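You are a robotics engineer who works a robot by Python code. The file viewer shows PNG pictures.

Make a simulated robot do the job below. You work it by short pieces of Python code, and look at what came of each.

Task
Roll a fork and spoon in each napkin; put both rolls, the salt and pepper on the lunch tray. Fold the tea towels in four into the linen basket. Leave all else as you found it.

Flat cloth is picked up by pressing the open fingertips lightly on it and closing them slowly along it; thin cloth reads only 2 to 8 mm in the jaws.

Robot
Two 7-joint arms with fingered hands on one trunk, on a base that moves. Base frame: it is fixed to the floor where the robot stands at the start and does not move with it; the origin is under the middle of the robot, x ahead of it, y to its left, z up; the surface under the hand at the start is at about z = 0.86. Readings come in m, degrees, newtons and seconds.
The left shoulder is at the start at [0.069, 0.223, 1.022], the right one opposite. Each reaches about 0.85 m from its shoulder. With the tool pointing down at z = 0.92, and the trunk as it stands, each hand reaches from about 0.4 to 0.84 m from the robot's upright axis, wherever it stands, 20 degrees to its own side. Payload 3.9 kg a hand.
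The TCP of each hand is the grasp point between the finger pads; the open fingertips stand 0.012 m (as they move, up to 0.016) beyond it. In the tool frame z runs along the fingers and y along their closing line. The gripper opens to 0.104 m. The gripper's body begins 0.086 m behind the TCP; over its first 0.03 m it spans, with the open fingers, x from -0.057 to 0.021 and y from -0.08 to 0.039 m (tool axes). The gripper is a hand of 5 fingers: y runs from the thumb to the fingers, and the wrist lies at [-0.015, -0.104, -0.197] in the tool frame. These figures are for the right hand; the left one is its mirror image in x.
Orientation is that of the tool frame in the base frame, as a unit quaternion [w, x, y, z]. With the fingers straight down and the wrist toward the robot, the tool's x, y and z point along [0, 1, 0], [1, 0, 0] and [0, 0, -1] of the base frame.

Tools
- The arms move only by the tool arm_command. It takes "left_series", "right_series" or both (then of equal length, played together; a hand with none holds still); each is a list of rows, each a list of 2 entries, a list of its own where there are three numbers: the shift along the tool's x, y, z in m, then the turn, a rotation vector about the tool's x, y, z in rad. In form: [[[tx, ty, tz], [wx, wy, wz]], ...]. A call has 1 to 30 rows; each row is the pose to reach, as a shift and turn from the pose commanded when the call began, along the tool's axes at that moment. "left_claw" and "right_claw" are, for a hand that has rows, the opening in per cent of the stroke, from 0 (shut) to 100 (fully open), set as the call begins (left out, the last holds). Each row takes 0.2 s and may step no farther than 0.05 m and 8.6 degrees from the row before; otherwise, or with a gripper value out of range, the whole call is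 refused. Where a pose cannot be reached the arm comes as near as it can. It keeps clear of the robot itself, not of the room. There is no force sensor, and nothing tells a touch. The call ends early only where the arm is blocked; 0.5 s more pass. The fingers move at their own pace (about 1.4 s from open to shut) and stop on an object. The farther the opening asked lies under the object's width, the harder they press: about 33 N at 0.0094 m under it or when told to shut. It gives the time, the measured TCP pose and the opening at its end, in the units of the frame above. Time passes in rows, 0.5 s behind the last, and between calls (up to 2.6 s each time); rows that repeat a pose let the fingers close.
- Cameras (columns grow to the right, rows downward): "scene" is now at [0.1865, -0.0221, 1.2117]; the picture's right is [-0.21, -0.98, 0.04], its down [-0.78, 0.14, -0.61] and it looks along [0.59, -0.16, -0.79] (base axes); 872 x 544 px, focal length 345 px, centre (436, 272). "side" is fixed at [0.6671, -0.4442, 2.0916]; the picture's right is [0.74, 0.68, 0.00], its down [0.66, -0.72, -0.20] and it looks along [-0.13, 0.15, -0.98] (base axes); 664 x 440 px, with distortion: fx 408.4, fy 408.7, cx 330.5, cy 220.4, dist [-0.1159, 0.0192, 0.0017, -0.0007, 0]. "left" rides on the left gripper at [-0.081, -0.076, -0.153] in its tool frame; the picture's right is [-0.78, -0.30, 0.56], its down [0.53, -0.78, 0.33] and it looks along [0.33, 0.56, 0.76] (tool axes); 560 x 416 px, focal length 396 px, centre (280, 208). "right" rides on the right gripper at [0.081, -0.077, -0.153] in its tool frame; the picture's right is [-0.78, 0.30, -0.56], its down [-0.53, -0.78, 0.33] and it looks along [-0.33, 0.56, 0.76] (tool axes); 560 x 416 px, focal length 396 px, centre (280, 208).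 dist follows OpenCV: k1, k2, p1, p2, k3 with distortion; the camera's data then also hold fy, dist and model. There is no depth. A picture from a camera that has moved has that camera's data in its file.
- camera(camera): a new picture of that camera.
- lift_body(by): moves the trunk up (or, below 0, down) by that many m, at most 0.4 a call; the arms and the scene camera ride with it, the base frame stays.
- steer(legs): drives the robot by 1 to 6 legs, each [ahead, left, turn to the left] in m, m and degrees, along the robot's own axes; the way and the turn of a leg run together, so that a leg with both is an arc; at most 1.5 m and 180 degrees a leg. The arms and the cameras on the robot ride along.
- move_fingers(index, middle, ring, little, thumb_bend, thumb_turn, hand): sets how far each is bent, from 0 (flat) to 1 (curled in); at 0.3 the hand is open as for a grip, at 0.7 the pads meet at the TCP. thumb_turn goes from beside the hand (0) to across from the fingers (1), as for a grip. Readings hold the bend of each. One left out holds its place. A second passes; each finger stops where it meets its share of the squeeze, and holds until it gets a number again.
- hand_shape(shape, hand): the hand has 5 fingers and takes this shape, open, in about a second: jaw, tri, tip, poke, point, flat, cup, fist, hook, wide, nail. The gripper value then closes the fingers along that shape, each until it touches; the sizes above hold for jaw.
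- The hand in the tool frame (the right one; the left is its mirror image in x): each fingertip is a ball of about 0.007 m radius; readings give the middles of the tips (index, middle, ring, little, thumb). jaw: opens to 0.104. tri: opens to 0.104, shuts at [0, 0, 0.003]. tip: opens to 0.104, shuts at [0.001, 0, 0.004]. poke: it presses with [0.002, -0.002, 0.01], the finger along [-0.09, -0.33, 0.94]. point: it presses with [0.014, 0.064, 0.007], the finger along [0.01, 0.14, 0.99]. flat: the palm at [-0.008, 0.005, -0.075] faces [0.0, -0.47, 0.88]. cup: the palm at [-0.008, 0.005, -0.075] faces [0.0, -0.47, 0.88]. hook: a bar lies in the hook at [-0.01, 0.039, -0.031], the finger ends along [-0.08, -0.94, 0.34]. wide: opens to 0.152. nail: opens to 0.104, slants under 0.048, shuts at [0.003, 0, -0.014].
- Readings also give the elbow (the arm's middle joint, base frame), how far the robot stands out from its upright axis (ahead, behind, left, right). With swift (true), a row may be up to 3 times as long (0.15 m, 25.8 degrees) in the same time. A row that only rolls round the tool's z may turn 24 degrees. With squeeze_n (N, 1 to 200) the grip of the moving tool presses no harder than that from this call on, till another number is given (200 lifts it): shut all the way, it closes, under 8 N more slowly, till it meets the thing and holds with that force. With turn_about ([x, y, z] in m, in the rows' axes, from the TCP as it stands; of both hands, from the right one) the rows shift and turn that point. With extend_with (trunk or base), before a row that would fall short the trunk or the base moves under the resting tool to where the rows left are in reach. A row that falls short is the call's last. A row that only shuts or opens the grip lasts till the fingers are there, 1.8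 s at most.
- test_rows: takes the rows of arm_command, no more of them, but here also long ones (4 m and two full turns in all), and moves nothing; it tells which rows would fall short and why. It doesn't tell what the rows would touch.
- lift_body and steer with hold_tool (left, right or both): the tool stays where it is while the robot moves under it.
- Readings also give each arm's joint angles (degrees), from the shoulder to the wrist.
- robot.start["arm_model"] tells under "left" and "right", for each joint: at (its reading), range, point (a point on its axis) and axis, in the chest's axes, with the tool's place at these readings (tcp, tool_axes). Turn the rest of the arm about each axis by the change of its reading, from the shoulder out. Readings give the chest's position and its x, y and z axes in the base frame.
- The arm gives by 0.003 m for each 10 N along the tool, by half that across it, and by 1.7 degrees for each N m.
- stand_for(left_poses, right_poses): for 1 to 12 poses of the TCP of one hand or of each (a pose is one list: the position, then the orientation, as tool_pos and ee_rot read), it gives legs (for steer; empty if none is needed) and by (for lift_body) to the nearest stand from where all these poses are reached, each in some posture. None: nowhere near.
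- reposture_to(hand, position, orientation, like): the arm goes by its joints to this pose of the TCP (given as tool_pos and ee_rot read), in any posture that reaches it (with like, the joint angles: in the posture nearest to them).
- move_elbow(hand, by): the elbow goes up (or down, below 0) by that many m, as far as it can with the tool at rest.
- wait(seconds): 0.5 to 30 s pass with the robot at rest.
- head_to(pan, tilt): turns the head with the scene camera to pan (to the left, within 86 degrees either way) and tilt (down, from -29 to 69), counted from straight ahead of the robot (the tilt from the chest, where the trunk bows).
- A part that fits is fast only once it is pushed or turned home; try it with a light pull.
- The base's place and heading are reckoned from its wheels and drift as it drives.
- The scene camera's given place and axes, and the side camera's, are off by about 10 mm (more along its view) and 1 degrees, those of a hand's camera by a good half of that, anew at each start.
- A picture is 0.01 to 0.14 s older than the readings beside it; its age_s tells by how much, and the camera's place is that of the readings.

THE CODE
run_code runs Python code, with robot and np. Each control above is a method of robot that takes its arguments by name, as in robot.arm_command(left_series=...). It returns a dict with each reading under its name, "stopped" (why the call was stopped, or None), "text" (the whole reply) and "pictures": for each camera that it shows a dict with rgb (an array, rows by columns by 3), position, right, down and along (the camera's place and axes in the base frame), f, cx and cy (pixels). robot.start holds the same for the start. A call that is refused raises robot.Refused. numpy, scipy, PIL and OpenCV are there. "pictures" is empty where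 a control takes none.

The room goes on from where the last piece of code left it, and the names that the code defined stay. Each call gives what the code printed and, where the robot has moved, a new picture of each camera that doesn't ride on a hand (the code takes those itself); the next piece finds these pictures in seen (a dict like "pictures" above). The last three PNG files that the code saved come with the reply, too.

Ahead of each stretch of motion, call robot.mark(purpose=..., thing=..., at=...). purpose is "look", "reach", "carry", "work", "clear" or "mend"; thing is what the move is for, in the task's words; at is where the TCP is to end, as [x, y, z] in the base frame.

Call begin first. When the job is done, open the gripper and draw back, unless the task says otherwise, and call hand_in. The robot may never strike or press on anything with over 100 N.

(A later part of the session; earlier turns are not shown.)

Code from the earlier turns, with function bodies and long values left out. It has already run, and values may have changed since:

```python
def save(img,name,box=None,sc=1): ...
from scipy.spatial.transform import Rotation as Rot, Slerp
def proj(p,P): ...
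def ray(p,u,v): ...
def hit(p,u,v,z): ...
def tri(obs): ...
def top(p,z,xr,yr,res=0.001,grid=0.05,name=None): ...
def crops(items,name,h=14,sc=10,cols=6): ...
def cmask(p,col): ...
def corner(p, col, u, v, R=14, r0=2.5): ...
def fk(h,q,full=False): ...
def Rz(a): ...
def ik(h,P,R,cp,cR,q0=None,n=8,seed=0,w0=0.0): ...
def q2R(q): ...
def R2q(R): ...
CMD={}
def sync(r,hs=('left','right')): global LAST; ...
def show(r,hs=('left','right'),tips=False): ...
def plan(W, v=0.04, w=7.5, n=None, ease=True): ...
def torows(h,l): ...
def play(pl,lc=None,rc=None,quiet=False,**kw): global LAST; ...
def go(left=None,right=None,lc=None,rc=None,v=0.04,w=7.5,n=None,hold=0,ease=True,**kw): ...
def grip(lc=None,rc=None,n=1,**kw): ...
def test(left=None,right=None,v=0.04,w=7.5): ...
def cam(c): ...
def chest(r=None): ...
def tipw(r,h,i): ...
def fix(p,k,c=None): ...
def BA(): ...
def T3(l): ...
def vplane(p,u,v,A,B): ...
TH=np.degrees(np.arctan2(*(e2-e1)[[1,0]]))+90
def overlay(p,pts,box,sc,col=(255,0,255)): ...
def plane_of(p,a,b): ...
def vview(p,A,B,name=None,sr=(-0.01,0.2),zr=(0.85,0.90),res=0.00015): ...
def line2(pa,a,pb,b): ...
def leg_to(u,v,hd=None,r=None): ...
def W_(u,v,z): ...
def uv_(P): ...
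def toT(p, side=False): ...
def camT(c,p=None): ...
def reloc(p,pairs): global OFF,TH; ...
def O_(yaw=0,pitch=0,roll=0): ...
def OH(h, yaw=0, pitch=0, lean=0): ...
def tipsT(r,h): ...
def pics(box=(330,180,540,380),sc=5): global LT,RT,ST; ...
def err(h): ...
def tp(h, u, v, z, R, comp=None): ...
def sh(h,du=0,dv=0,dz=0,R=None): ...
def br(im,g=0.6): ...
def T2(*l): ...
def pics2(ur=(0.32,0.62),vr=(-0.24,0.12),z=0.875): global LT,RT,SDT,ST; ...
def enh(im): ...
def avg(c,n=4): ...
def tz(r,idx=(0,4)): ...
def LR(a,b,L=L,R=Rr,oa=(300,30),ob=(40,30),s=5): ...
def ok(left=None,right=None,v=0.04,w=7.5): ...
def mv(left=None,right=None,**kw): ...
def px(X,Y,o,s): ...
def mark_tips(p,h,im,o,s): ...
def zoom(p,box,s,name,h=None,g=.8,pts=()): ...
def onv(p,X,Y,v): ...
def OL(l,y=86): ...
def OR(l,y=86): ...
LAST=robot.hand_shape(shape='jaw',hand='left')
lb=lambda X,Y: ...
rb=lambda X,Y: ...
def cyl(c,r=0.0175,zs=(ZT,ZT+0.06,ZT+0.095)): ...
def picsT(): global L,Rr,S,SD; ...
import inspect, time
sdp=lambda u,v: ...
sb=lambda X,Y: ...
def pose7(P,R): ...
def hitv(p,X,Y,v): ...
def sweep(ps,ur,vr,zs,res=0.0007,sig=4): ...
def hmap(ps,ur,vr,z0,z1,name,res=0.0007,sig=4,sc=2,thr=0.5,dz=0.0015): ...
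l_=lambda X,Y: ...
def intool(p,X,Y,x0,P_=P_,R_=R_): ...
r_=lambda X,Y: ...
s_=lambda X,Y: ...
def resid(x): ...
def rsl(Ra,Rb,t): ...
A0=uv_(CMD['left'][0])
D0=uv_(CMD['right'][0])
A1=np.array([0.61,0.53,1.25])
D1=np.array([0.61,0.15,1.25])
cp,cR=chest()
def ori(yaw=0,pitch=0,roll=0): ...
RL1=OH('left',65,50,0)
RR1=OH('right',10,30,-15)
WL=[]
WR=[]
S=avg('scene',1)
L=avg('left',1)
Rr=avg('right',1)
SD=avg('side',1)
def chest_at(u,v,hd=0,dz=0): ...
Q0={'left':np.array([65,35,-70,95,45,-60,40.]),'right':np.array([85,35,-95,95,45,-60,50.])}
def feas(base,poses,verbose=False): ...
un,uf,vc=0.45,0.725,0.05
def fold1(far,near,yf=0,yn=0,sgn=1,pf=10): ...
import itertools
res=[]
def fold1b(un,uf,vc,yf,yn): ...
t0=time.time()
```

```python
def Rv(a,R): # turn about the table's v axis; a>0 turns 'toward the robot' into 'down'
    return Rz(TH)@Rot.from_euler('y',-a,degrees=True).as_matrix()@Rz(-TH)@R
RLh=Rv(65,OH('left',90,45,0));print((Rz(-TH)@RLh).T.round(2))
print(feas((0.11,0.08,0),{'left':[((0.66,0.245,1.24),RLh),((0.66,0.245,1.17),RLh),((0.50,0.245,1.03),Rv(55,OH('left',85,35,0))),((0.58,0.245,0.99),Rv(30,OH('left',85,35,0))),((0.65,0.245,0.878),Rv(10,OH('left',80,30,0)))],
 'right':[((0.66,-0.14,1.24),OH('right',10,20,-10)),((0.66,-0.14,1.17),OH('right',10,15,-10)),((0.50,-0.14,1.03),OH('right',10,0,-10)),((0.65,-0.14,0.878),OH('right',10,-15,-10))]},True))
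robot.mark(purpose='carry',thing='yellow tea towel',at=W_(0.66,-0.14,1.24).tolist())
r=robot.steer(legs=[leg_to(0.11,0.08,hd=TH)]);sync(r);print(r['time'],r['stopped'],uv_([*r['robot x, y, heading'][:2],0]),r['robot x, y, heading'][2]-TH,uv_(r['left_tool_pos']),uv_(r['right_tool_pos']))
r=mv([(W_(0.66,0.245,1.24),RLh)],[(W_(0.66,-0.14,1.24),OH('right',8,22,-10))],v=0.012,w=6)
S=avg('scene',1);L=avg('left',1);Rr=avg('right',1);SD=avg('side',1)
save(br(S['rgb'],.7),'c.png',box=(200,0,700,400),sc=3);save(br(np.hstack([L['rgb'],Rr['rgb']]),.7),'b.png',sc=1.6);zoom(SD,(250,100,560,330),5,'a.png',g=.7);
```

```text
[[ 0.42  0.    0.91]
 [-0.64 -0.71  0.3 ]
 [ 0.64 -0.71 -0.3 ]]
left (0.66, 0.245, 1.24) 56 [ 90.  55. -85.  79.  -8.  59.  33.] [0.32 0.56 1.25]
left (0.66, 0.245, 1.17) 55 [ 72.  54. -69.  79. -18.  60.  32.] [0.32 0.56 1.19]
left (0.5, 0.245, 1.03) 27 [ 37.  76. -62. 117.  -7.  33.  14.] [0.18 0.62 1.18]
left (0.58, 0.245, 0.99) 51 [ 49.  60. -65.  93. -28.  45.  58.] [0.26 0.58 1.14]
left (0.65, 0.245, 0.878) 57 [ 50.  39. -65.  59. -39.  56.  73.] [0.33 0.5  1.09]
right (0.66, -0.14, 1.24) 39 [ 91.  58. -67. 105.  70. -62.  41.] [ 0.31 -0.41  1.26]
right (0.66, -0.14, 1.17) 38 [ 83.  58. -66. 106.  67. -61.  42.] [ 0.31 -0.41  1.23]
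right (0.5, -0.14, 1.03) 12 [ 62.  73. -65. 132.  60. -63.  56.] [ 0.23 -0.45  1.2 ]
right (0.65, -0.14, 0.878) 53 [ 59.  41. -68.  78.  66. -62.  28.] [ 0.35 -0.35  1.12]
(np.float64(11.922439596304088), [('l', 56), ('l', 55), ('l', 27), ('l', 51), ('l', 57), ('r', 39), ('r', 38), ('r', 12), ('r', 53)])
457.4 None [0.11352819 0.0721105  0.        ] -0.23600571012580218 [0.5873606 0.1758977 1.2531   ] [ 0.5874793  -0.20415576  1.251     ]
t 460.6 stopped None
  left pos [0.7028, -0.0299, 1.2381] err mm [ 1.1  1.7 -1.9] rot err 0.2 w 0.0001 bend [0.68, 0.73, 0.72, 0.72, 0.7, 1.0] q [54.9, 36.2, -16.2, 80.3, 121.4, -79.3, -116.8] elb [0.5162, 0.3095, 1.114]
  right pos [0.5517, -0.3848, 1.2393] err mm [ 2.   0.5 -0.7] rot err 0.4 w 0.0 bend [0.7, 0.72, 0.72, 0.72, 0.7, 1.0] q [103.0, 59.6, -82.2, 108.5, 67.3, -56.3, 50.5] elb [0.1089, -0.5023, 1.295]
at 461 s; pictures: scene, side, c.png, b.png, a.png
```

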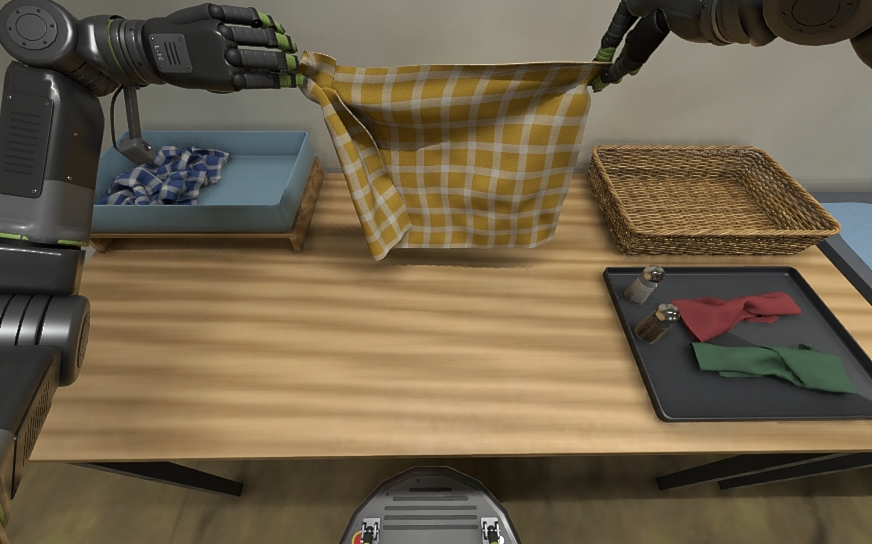

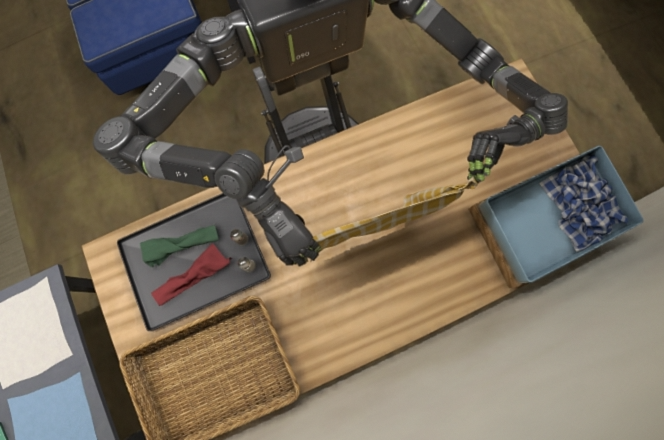

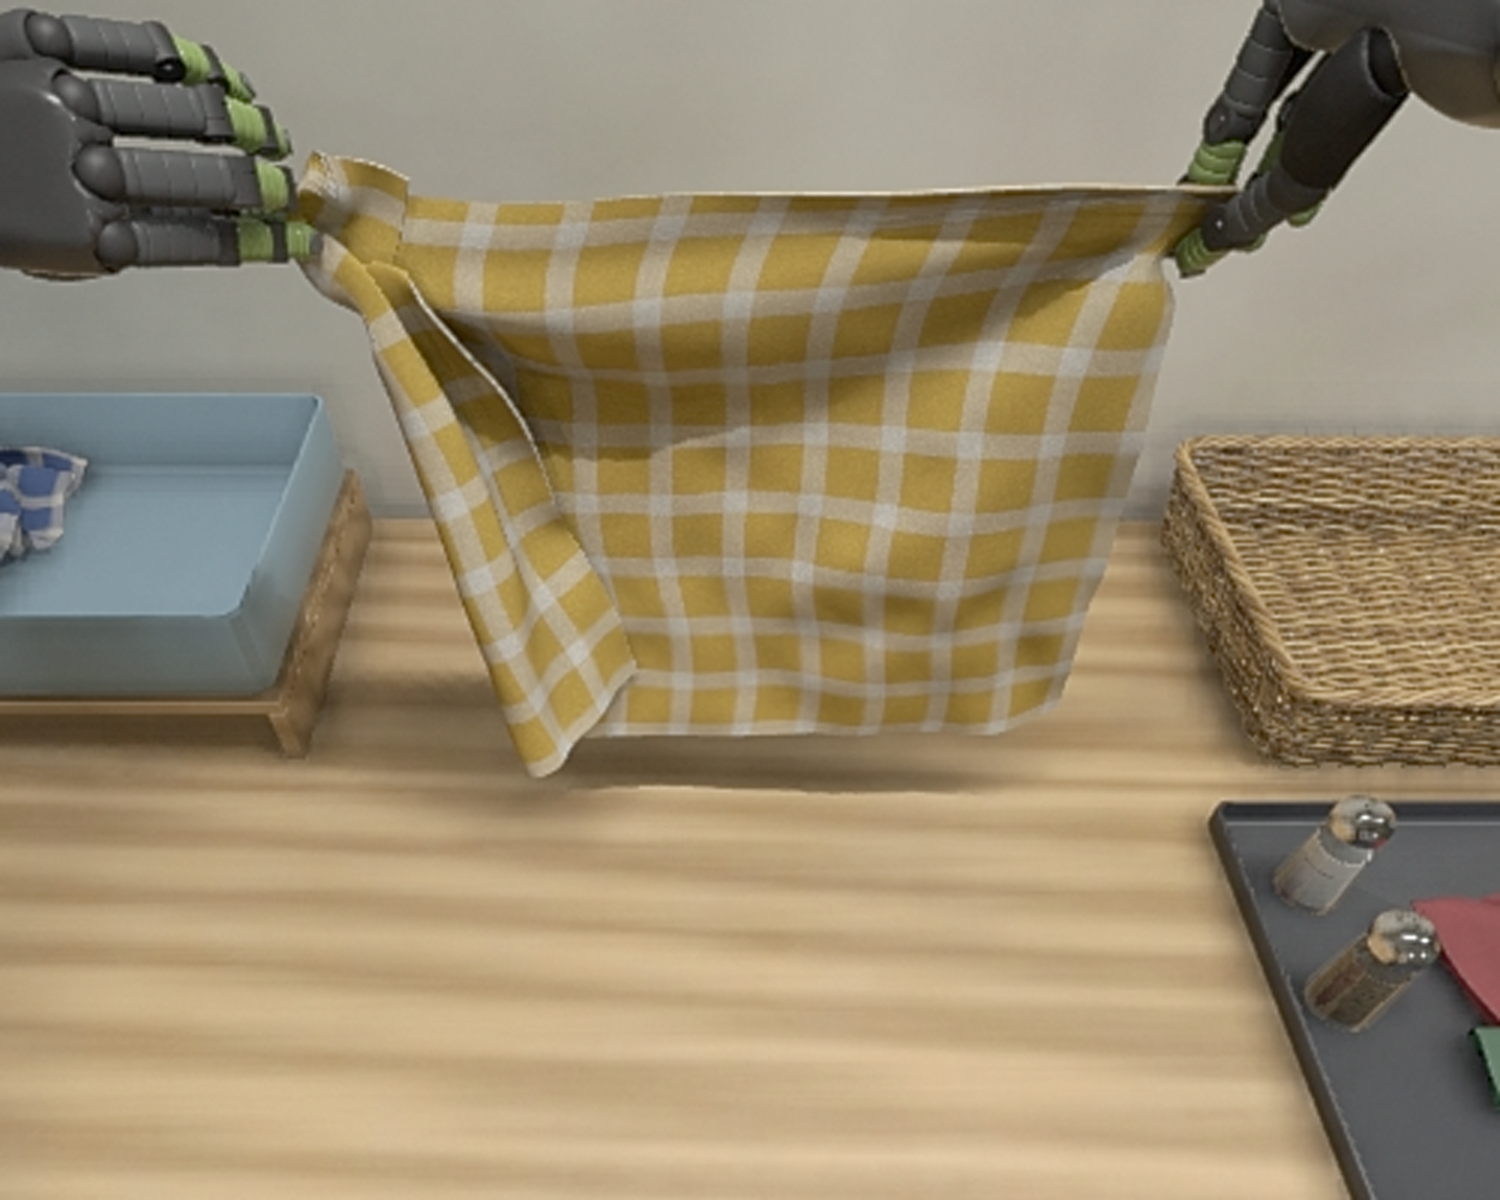

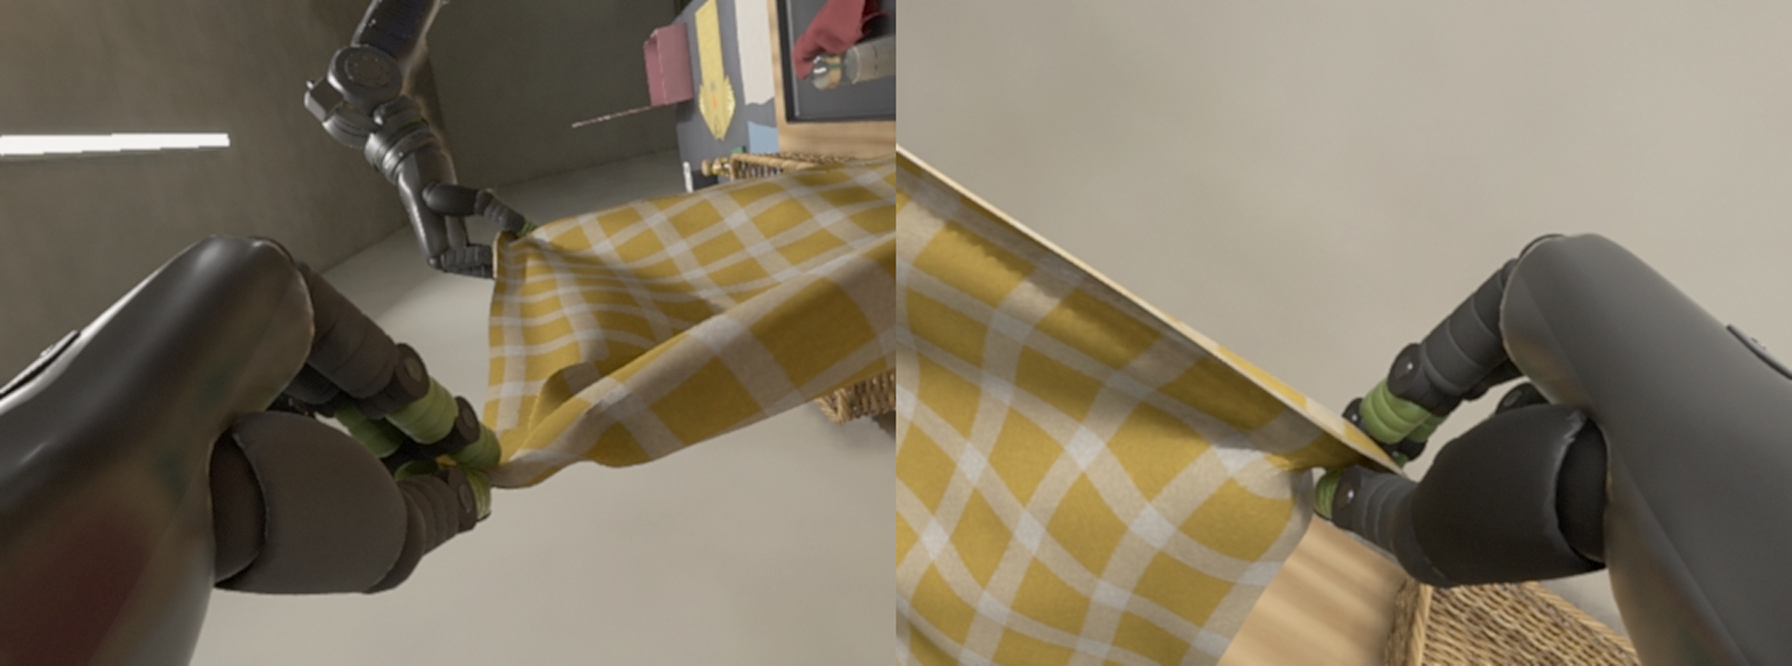

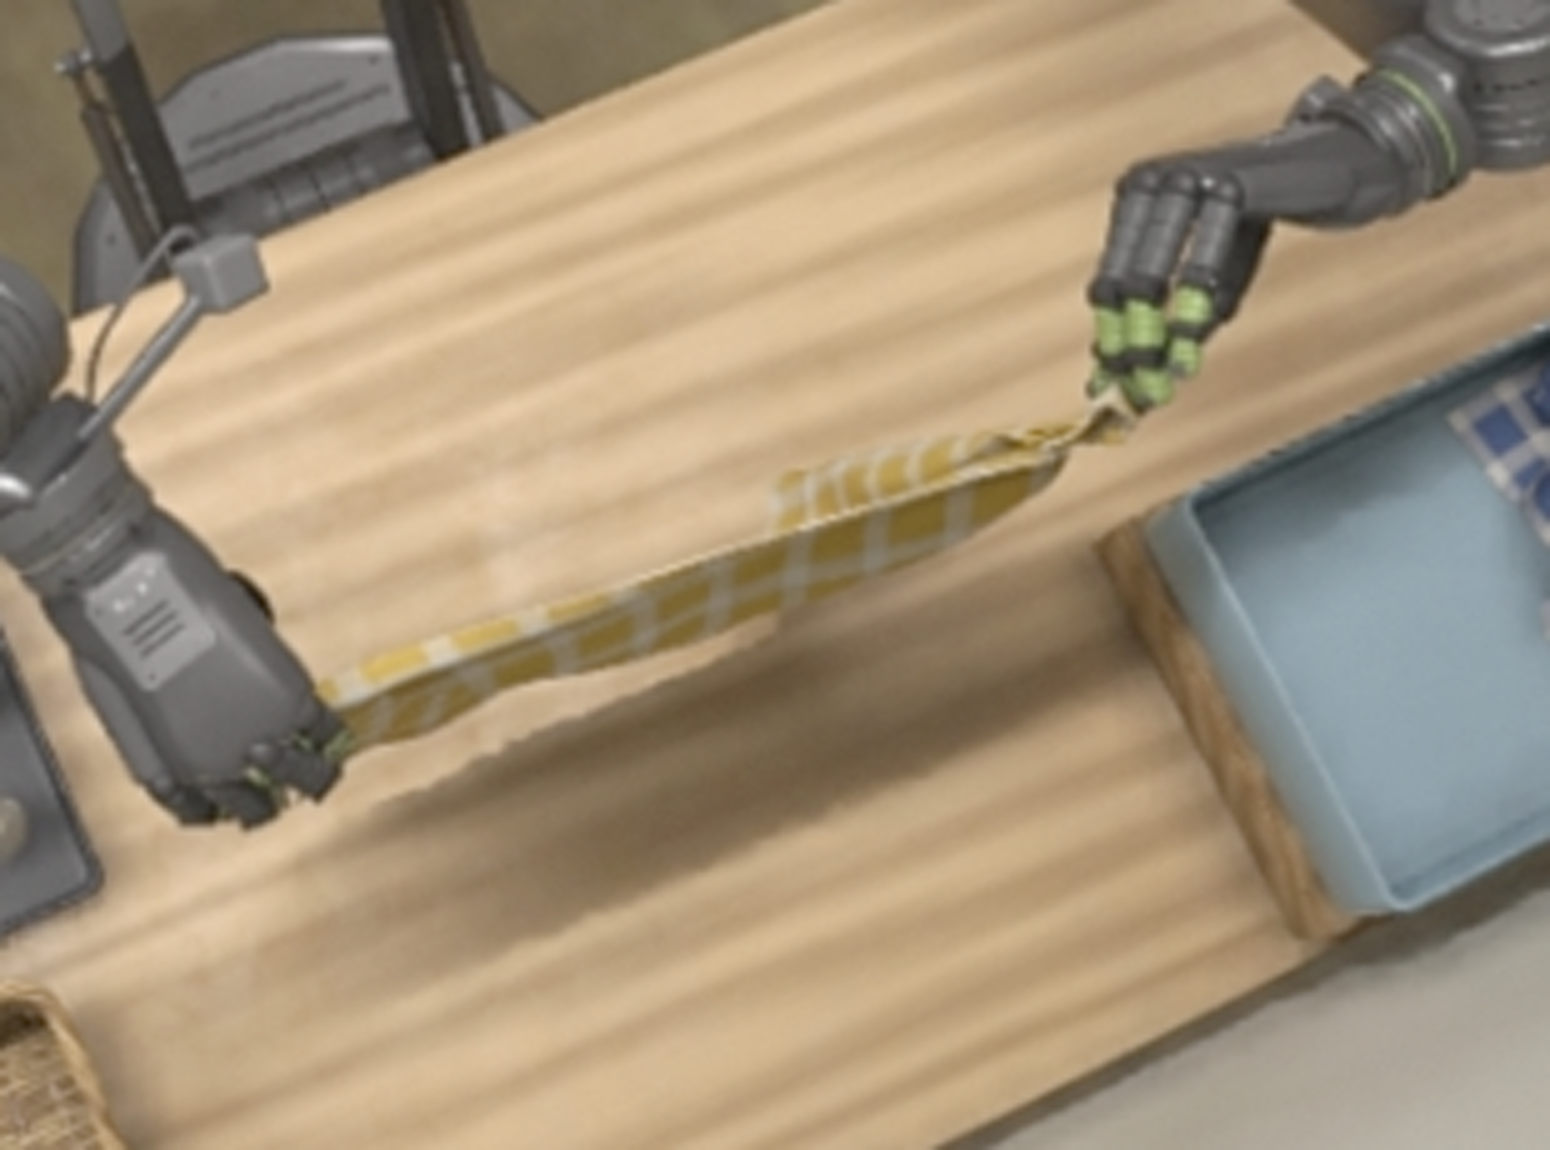

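```python
RRh=Rv(60,OH('right',90,45,0))
W1R=[(W_(0.655,-0.10,1.36),OH('right',25,42,0)),(W_(0.645,-0.035,1.46),OH('right',45,58,5))]
W1L=[(W_(0.64,0.245,1.20),Rv(45,OH('left',80,42,0))),(W_(0.62,0.20,1.17),Rv(20,OH('left',65,38,0)))]
W2R=[(W_(0.64,-0.01,1.485),Rv(25,OH('right',75,52,0))),(W_(0.64,0.02,1.49),RRh)]
W2L=[(W_(0.59,0.29,1.17),OH('left',45,28,-10)),(W_(0.57,0.32,1.17),OH('left',25,18,-35))]
test(left=W1L+W2L,right=W1R+W2R)
robot.mark(purpose='work',thing='yellow tea towel, change to its short edge',at=W_(0.64,0.02,1.49).tolist())
if ok(W1L+W2L,W1R+W2R):
    r=mv(W1L,W1R,v=0.028,w=7,quiet=True)
    r=grip(50,None,n=1,quiet=True)
    r=mv(W2L,W2R,v=0.025,w=6)
```

```text
every row is in reach
left fingertips at the last pose, as now bent (base frame): [[0.644, 0.065, 1.17], [0.653, 0.078, 1.161], [0.668, 0.084, 1.154], [0.684, 0.096, 1.155], [0.644, 0.076, 1.164]]
right fingertips at the last pose, as now bent (base frame): [[0.595, -0.225, 1.484], [0.602, -0.231, 1.495], [0.607, -0.236, 1.514], [0.603, -0.243, 1.532], [0.6, -0.236, 1.485]]
t 470.7 stopped None
  left pos [0.6489, 0.0724, 1.1696] err mm [ 0.2 -0.4 -0.4] rot err 0.2 w 0.0515 bend [0.5, 0.5, 0.5, 0.5, 0.5, 1.0] q [45.3, 70.1, -29.0, 105.4, 113.6, -54.5, 2.6] elb [0.4406, 0.4685, 1.1811]
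  right pos [0.5962, -0.2297, 1.4909] err mm [1.7 0.7 0.9] rot err 0.3 w 0.0 bend [0.7, 0.72, 0.72, 0.72, 0.7, 1.0] q [98.0, 28.0, -42.1, 67.6, 126.6, -67.9, -91.2] elb [0.2608, -0.4287, 1.3091]
at 471 s; pictures: scene, side
```

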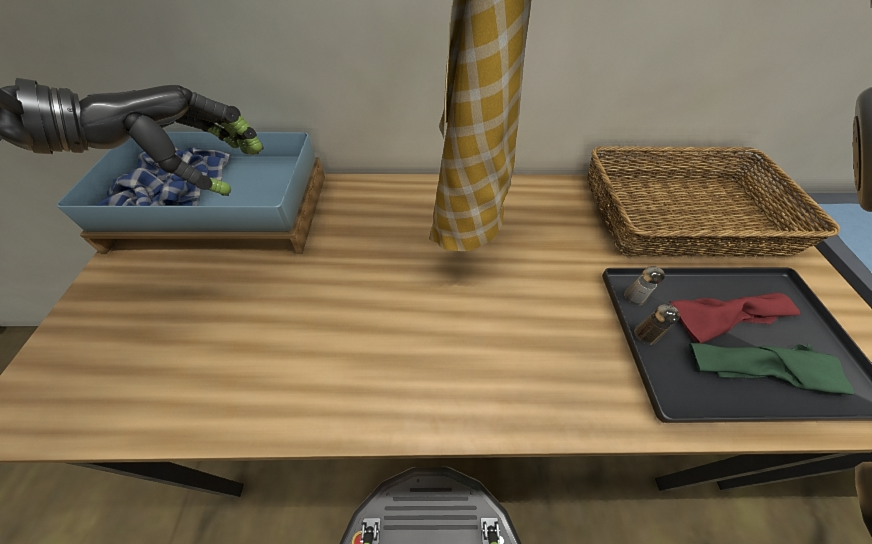

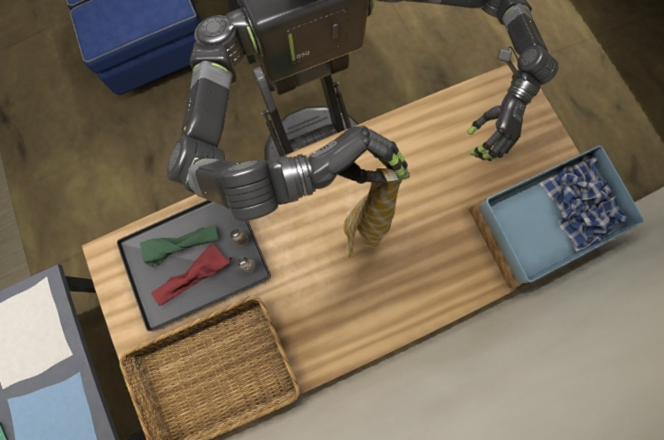

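```python
S=avg('scene',1);L=avg('left',1);Rr=avg('right',1);SD=avg('side',1)
save(br(S['rgb'],.7),'c.png',box=(200,0,700,400),sc=3);save(br(np.hstack([L['rgb'],Rr['rgb']]),.7),'b.png',sc=1.6);zoom(SD,(300,110,520,290),6,'a.png',g=.7);
```

```text
at 473 s; pictures: c.png, b.png, a.png
```

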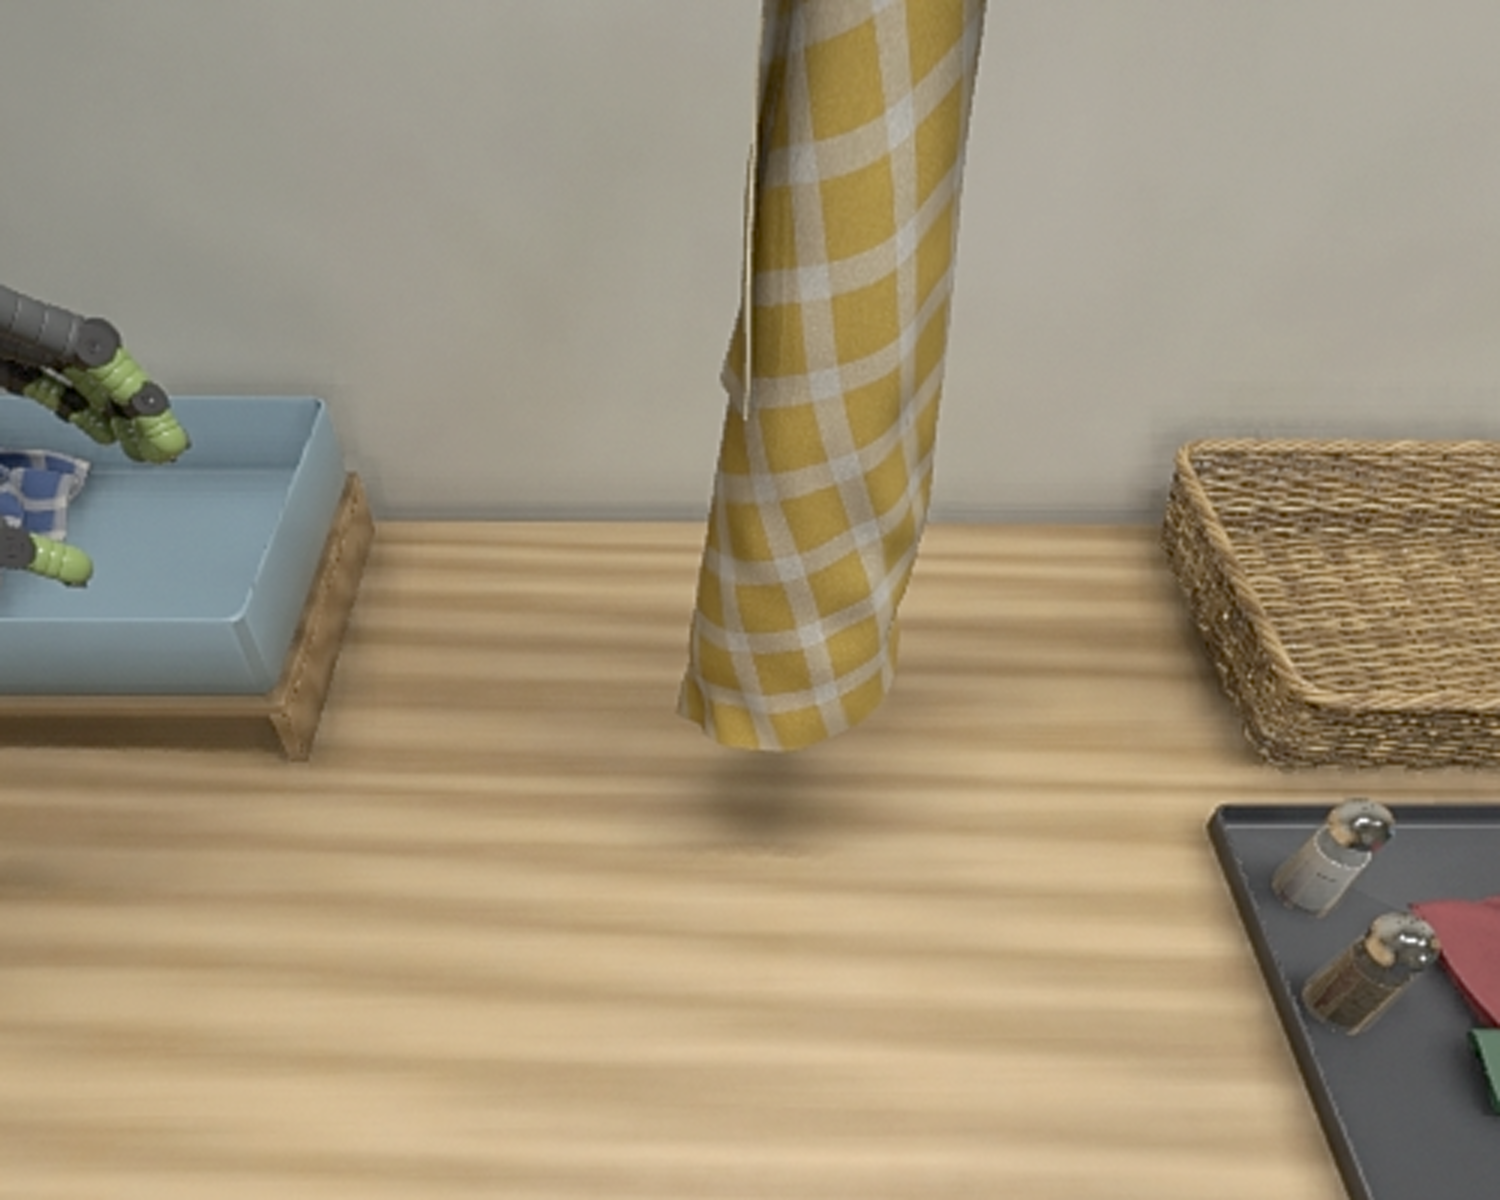

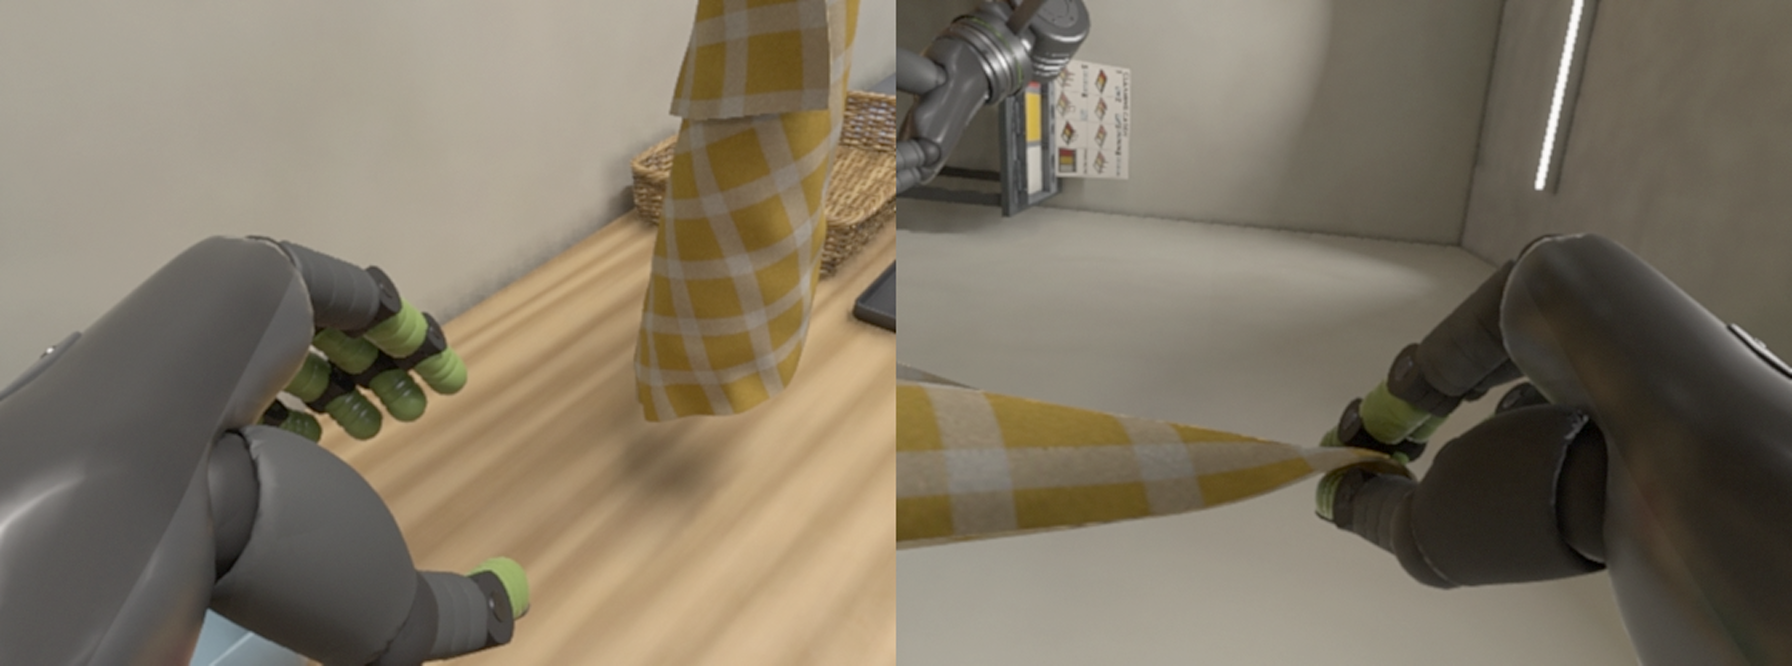

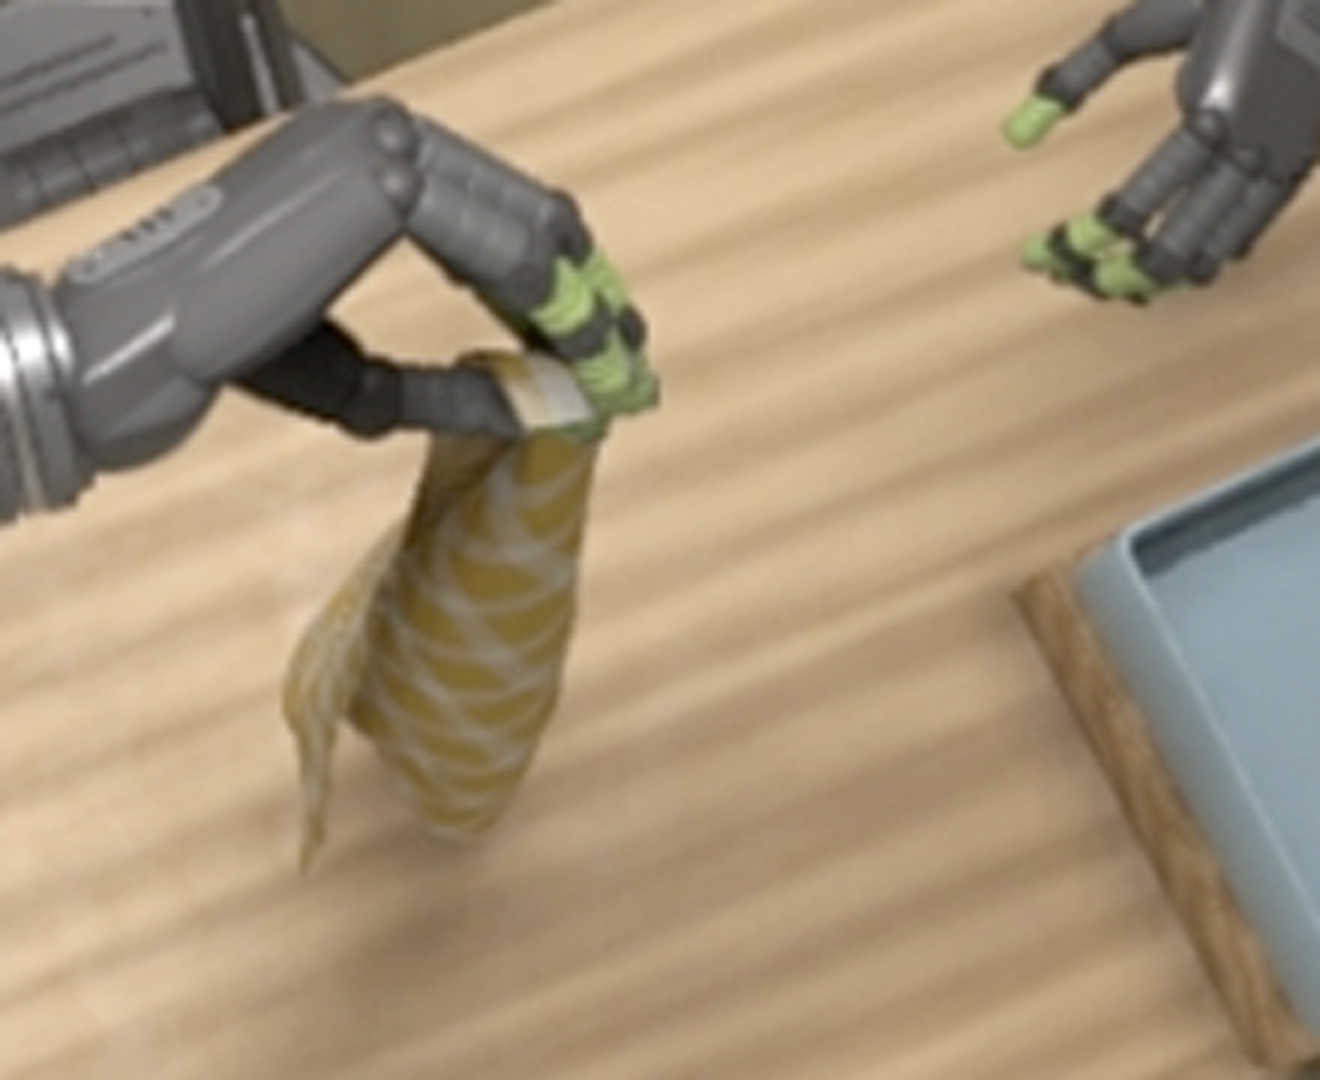

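```python
S=avg('scene',2);L=avg('left',2)
zoom(S,(420,40,530,200),7,'a.png',g=.6);zoom(L,(390,0,560,180),6,'b.png',g=.55);
```

```text
at 475 s; pictures: a.png, b.png
```

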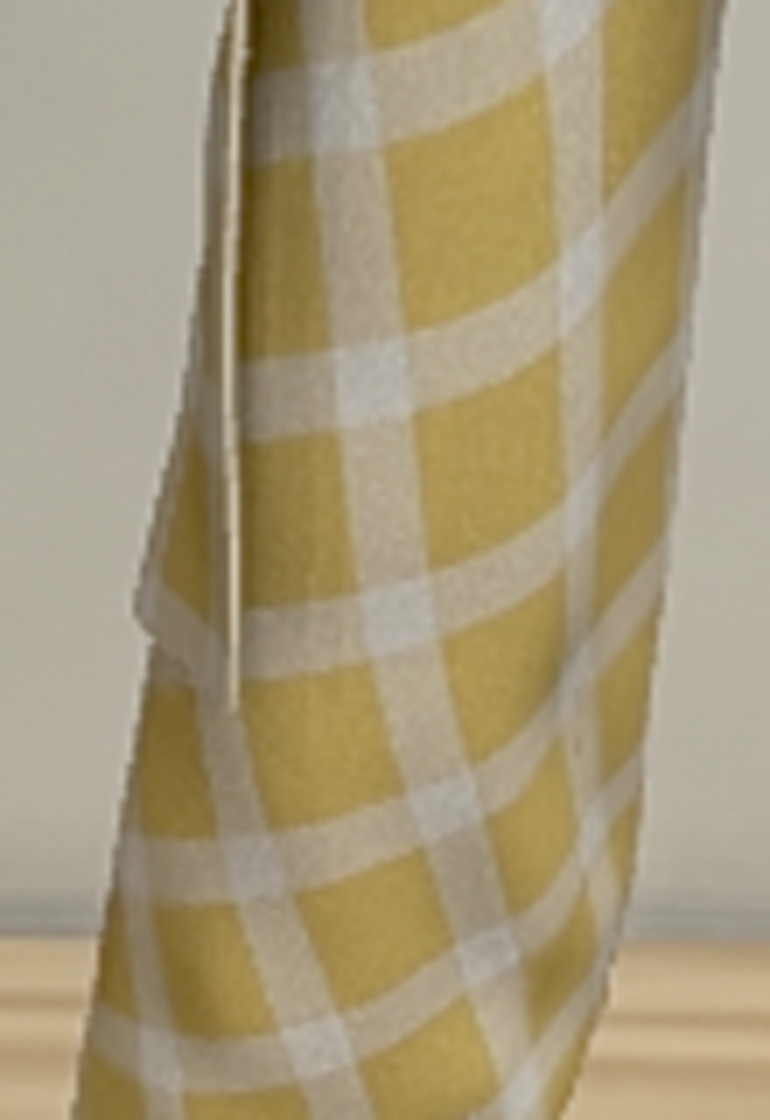

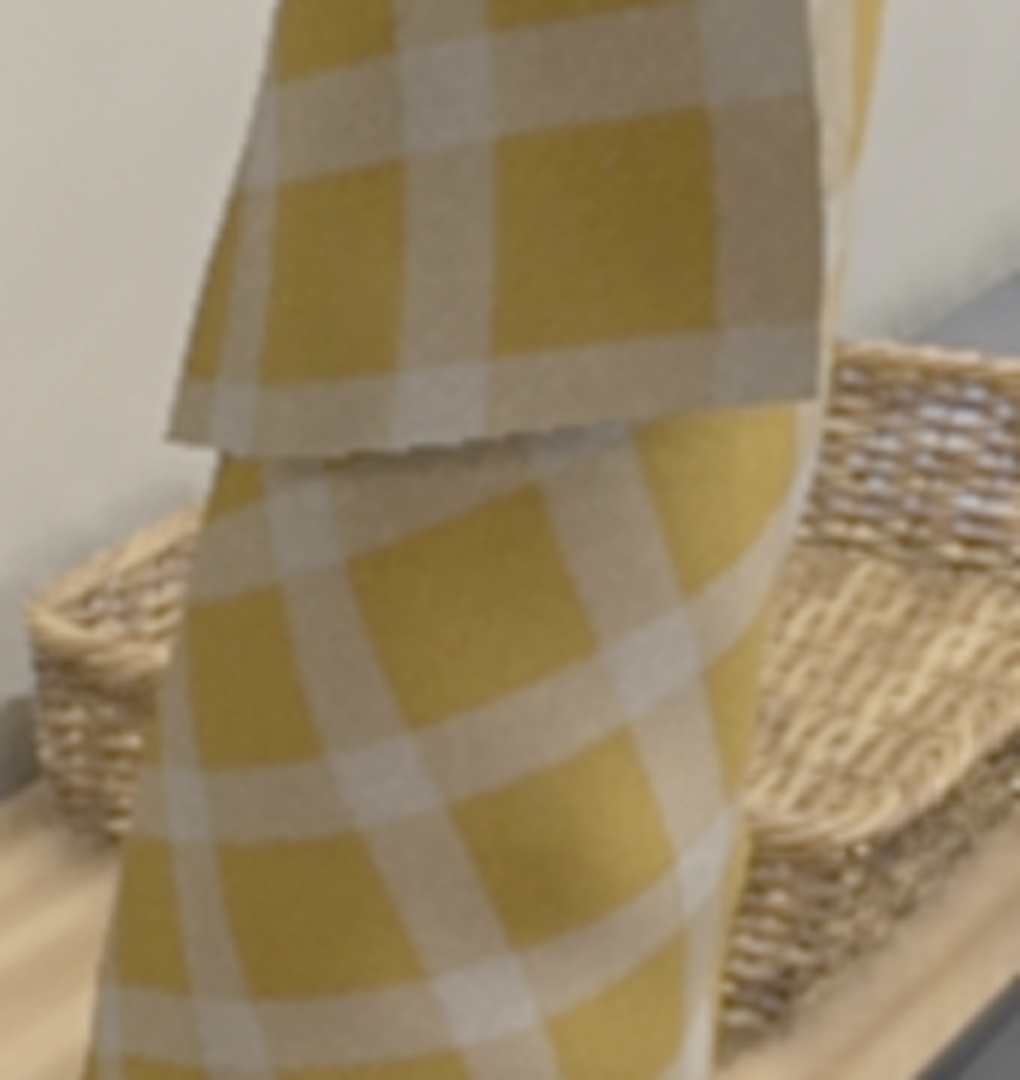

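```python
s_=lambda X,Y:(S,*px(X,Y,(420,40),7));l_=lambda X,Y:(L,*px(X,Y,(390,0),6))
print('C');Cp=T2(s_(233,712),l_(813,398))
print('bottom edge, 2nd stripe');c2=T2(s_(150,630),l_(430,448))
print('body');T2(s_(255,866),l_(655,660));T2(s_(130,868),l_(392,788));T2(s_(318,1055),l_(712,862));T2(s_(160,1062),l_(490,1003))
# edge toward the right hand
d=ray(*l_(805,0));print('edge up',[(L['position']+d*t).round(3).tolist() for t in(np.linalg.norm(Cp-L['position'])*np.array([0.98,1.0,1.02]))])
print(uv_(LAST['right_tool_pos']),np.linalg.norm(uv_(LAST['right_tool_pos'])-Cp))
def Rt(z,y):
    z=np.array(z,float);z/=np.linalg.norm(z);y=np.array(y,float);y-=z*(y@z);y/=np.linalg.norm(y);return Rz(TH)@np.array([np.cross(y,z),y,z]).T
cp,cR=chest()
for z,y in[((1,0,0),(0,1,0)),((1,0,-.3),(0,1,0)),((1,-.3,-.3),(.3,1,0)),((1,-.6,-.3),(.6,1,0)),((1,-1,-.3),(1,1,0))]:
    o=ik('left',W_(*(Cp+[0.02,0,0.018])),Rt(z,y),cp,cR,q0=LAST['left_joint angles'],n=1);print(z,round(o[0],2),round(o[1]),o[2].round(),uv_(o[3]).round(2))
```

```text
C
[0.587  0.0459 1.1979] [[0.2, -1.3], [0.5, 1.9]]
bottom edge, 2nd stripe
[0.6311 0.0593 1.1877] [[0.1, -1.0], [0.4, 1.4]]
body
[0.6015 0.0387 1.1558] [[0.1, -0.8], [0.4, 1.1]]
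[0.6266 0.0622 1.1373] [[0.1, -0.5], [0.2, 0.7]]
[0.5909 0.024  1.1191] [[0.3, -1.1], [0.6, 1.6]]
[0.6077 0.0554 1.1026] [[0.1, -0.5], [0.2, 0.7]]
edge up [[0.6, 0.047, 1.246], [0.603, 0.039, 1.245], [0.606, 0.032, 1.243]]
[0.64129392 0.02133271 1.4909    ] 0.29903005825262385
(1, 0, 0) 0.0 3 [ 38. -20. -53.  94. 104. 103. -41.] [0.32 0.17 1.02]
(1, 0, -0.3) 0.09 0 [ 45. -23. -50.  94. 115. 115. -55.] [0.34 0.16 1.05]
(1, -0.3, -0.3) 0.0 5 [  38.  -18.  -47.  109.  -57. -102.  117.] [0.32 0.18 1.02]
(1, -0.6, -0.3) 0.0 15 [ 39.  -8. -47. 119. 142.  98. -63.] [0.34 0.24 1.01]
(1, -1, -0.3) 0.0 3 [ 42.   5. -46. 125. 161.  88. -59.] [0.35 0.31 1.02]
at 475 s; pictures: none, as the robot has not moved
```

```python
Dh=uv_(CMD['right'][0]);f2=(c2-Cp)/np.linalg.norm(c2-Cp);f1=np.array([0.016,-0.007,0.047]);f1-=f2*(f1@f2);f1/=np.linalg.norm(f1);print(f1,f2)
for a,Dn in[(-60,(0.70,0.03,1.46)),(-75,(0.70,0.0,1.46)),(-90,(0.70,-0.03,1.46)),(-75,(0.66,0.0,1.46))]:
    Dn=np.array(Dn);Cn=Dn+Rz(a)@(Cp-Dh);g1=Rz(a)@f1;g2=Rz(a)@f2
    Rl=Rt(g2*np.cos(.2)-g1*np.sin(.2),np.cross(g1,g2))
    o=ik('left',W_(*(Cn+0.02*g1+0.017*g2)),Rl,cp,cR,q0=LAST['left_joint angles'],n=1);print(a,'L',(Rz(-TH)@Rl).T.round(2).tolist(),round(o[0],2),round(o[1]),o[2].round(),uv_(o[3]).round(2))
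    o=ik('right',W_(*Dn),Rz(a)@RRh,cp,cR,q0=LAST['right_joint angles'],n=1);print('   R',round(o[0],2),round(o[1]),o[2].round(),uv_(o[3]).round(2))
    print(ok([(W_(*(Cn+0.02*g1-0.07*g2)),Rl),(W_(*(Cn+0.02*g1+0.017*g2)),Rl)],[(W_(*Dn),Rz(a)@RRh)]*2))
```

```text
[ 0.26755555 -0.15570693  0.95087822] [ 0.93386611  0.28493983 -0.21610964]
-60 L [[-0.14, 0.44, -0.89], [0.7, 0.68, 0.22], [0.7, -0.59, -0.4]] 0.0 37 [ 53.  14. -50. 107. -10. -77. 116.] [0.39 0.36 1.07]
   R 0.0 50 [106.  27. -64.  94.  44. -61.  -8.] [ 0.41 -0.28  1.35]
True
-75 L [[-0.02, 0.46, -0.89], [0.85, 0.47, 0.22], [0.52, -0.75, -0.4]] 0.0 42 [ 58.  19. -54. 102.   5. -60. 115.] [0.4  0.39 1.1 ]
   R 0.0 44 [115.  26. -76.  94.  38. -71.   6.] [ 0.4  -0.27  1.39]
True
-90 L [[0.1, 0.45, -0.89], [0.95, 0.24, 0.22], [0.31, -0.86, -0.4]] 0.0 47 [ 72.  24. -70.  92.  20. -38. 118.] [0.42 0.41 1.17]
   R 0.0 31 [118.  22. -81.  91.  34. -84.  11.] [ 0.4  -0.25  1.4 ]
True
-75 L [[-0.02, 0.46, -0.89], [0.85, 0.47, 0.22], [0.52, -0.75, -0.4]] 4.36 0 [ 125.   13. -147.  108.  164.   52.   40.] [0.4  0.36 1.42]
   R 0.0 40 [120.  28. -79. 102.  42. -75.  11.] [ 0.38 -0.29  1.41]
True
at 475 s; pictures: scene, side
```

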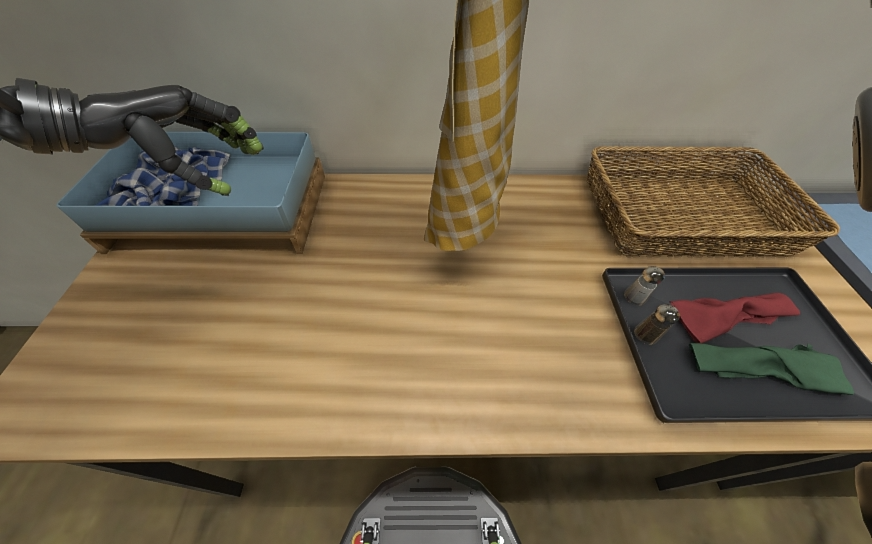

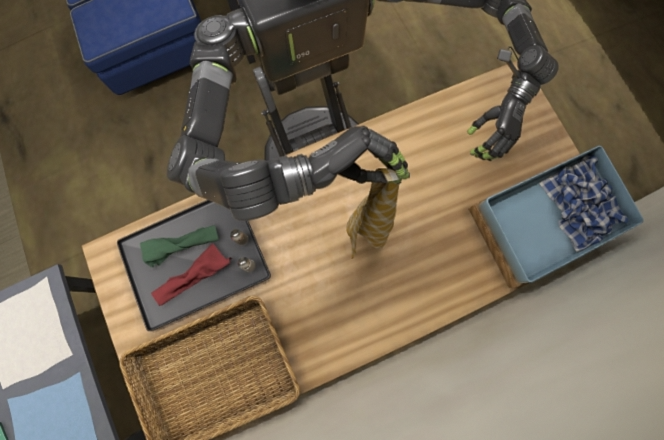

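```python
a=-70;Dn=np.array([0.70,0.01,1.46]);Cn=Dn+Rz(a)@(Cp-Dh);g1=Rz(a)@f1;g2=Rz(a)@f2
ztl=g2*np.cos(.2)-g1*np.sin(.2);Rl=Rt(ztl,np.cross(g1,g2));Gl=Cn+0.02*g1+0.017*g2;print(Cn,Gl)
robot.mark(purpose='reach',thing='corner of the yellow tea towel',at=W_(*Gl).tolist())
r=mv([(W_(*(Gl-ztl*0.14)),rsl(CMD['left'][1],Rl,0.8)),(W_(*(Gl-ztl*0.065)),Rl)],[(W_(*(Dh*0.25+Dn*0.75)),Rz(a*0.75)@RRh),(W_(*Dn),Rz(a)@RRh)],lc=36,v=[0.02,0.012],w=4.5)
```

```text
[0.70617291 0.06867068 1.16786944] [0.71505843 0.04931562 1.18321314]
t 480.2 stopped None
  left pos [0.6578, -0.1754, 1.2081] err mm [-0.3  0.6 -1.2] rot err 0.2 w 0.0374 bend [0.56, 0.56, 0.56, 0.56, 0.56, 1.0] q [54.5, 24.3, -46.9, 116.4, 5.7, -72.3, 112.0] elb [0.5142, 0.2395, 1.0844]
  right pos [0.6452, -0.2618, 1.4595] err mm [-0.5  1.5 -0.5] rot err 0.1 w 0.0 bend [0.7, 0.72, 0.72, 0.72, 0.7, 1.0] q [114.5, 26.3, -74.5, 94.3, 40.8, -67.1, 2.7] elb [0.2541, -0.4068, 1.3834]
at 480 s; pictures: scene, side
```

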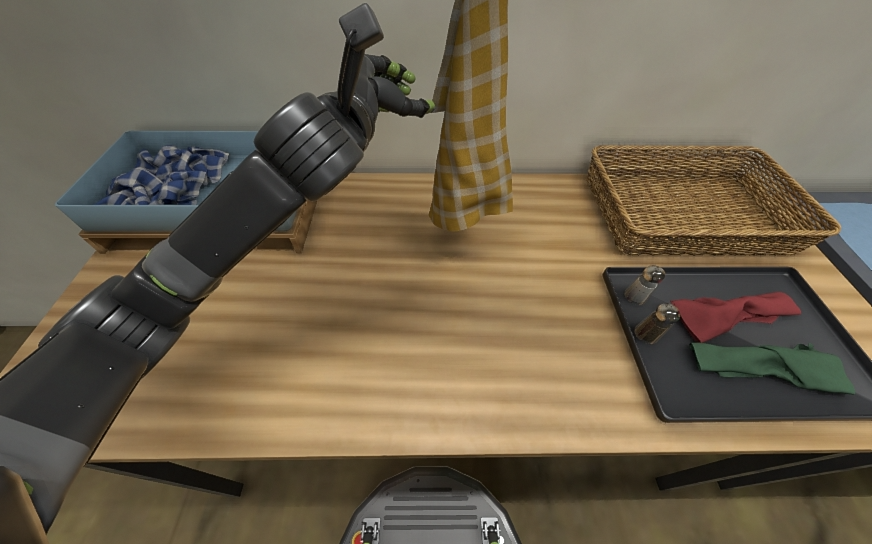

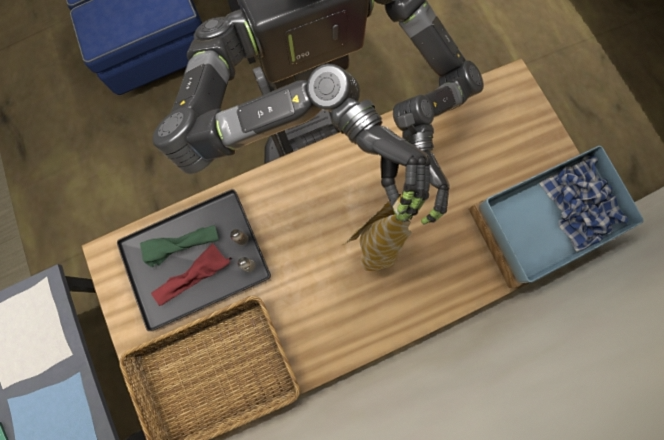

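```python
L=avg('left',1);SD=avg('side',1);S=avg('scene',1)
zoom(L,(130,20,560,416),3,'b.png','left',g=.55,pts=[Cn,Gl,Cn+0.05*g1,Cn+0.05*g2]);zoom(S,(370,40,540,240),6,'c.png',g=.6,pts=[Cn]);zoom(SD,(330,170,460,290),9,'a.png',g=.7,pts=[Cn]);
```

```text
at 481 s; pictures: b.png, c.png, a.png
```

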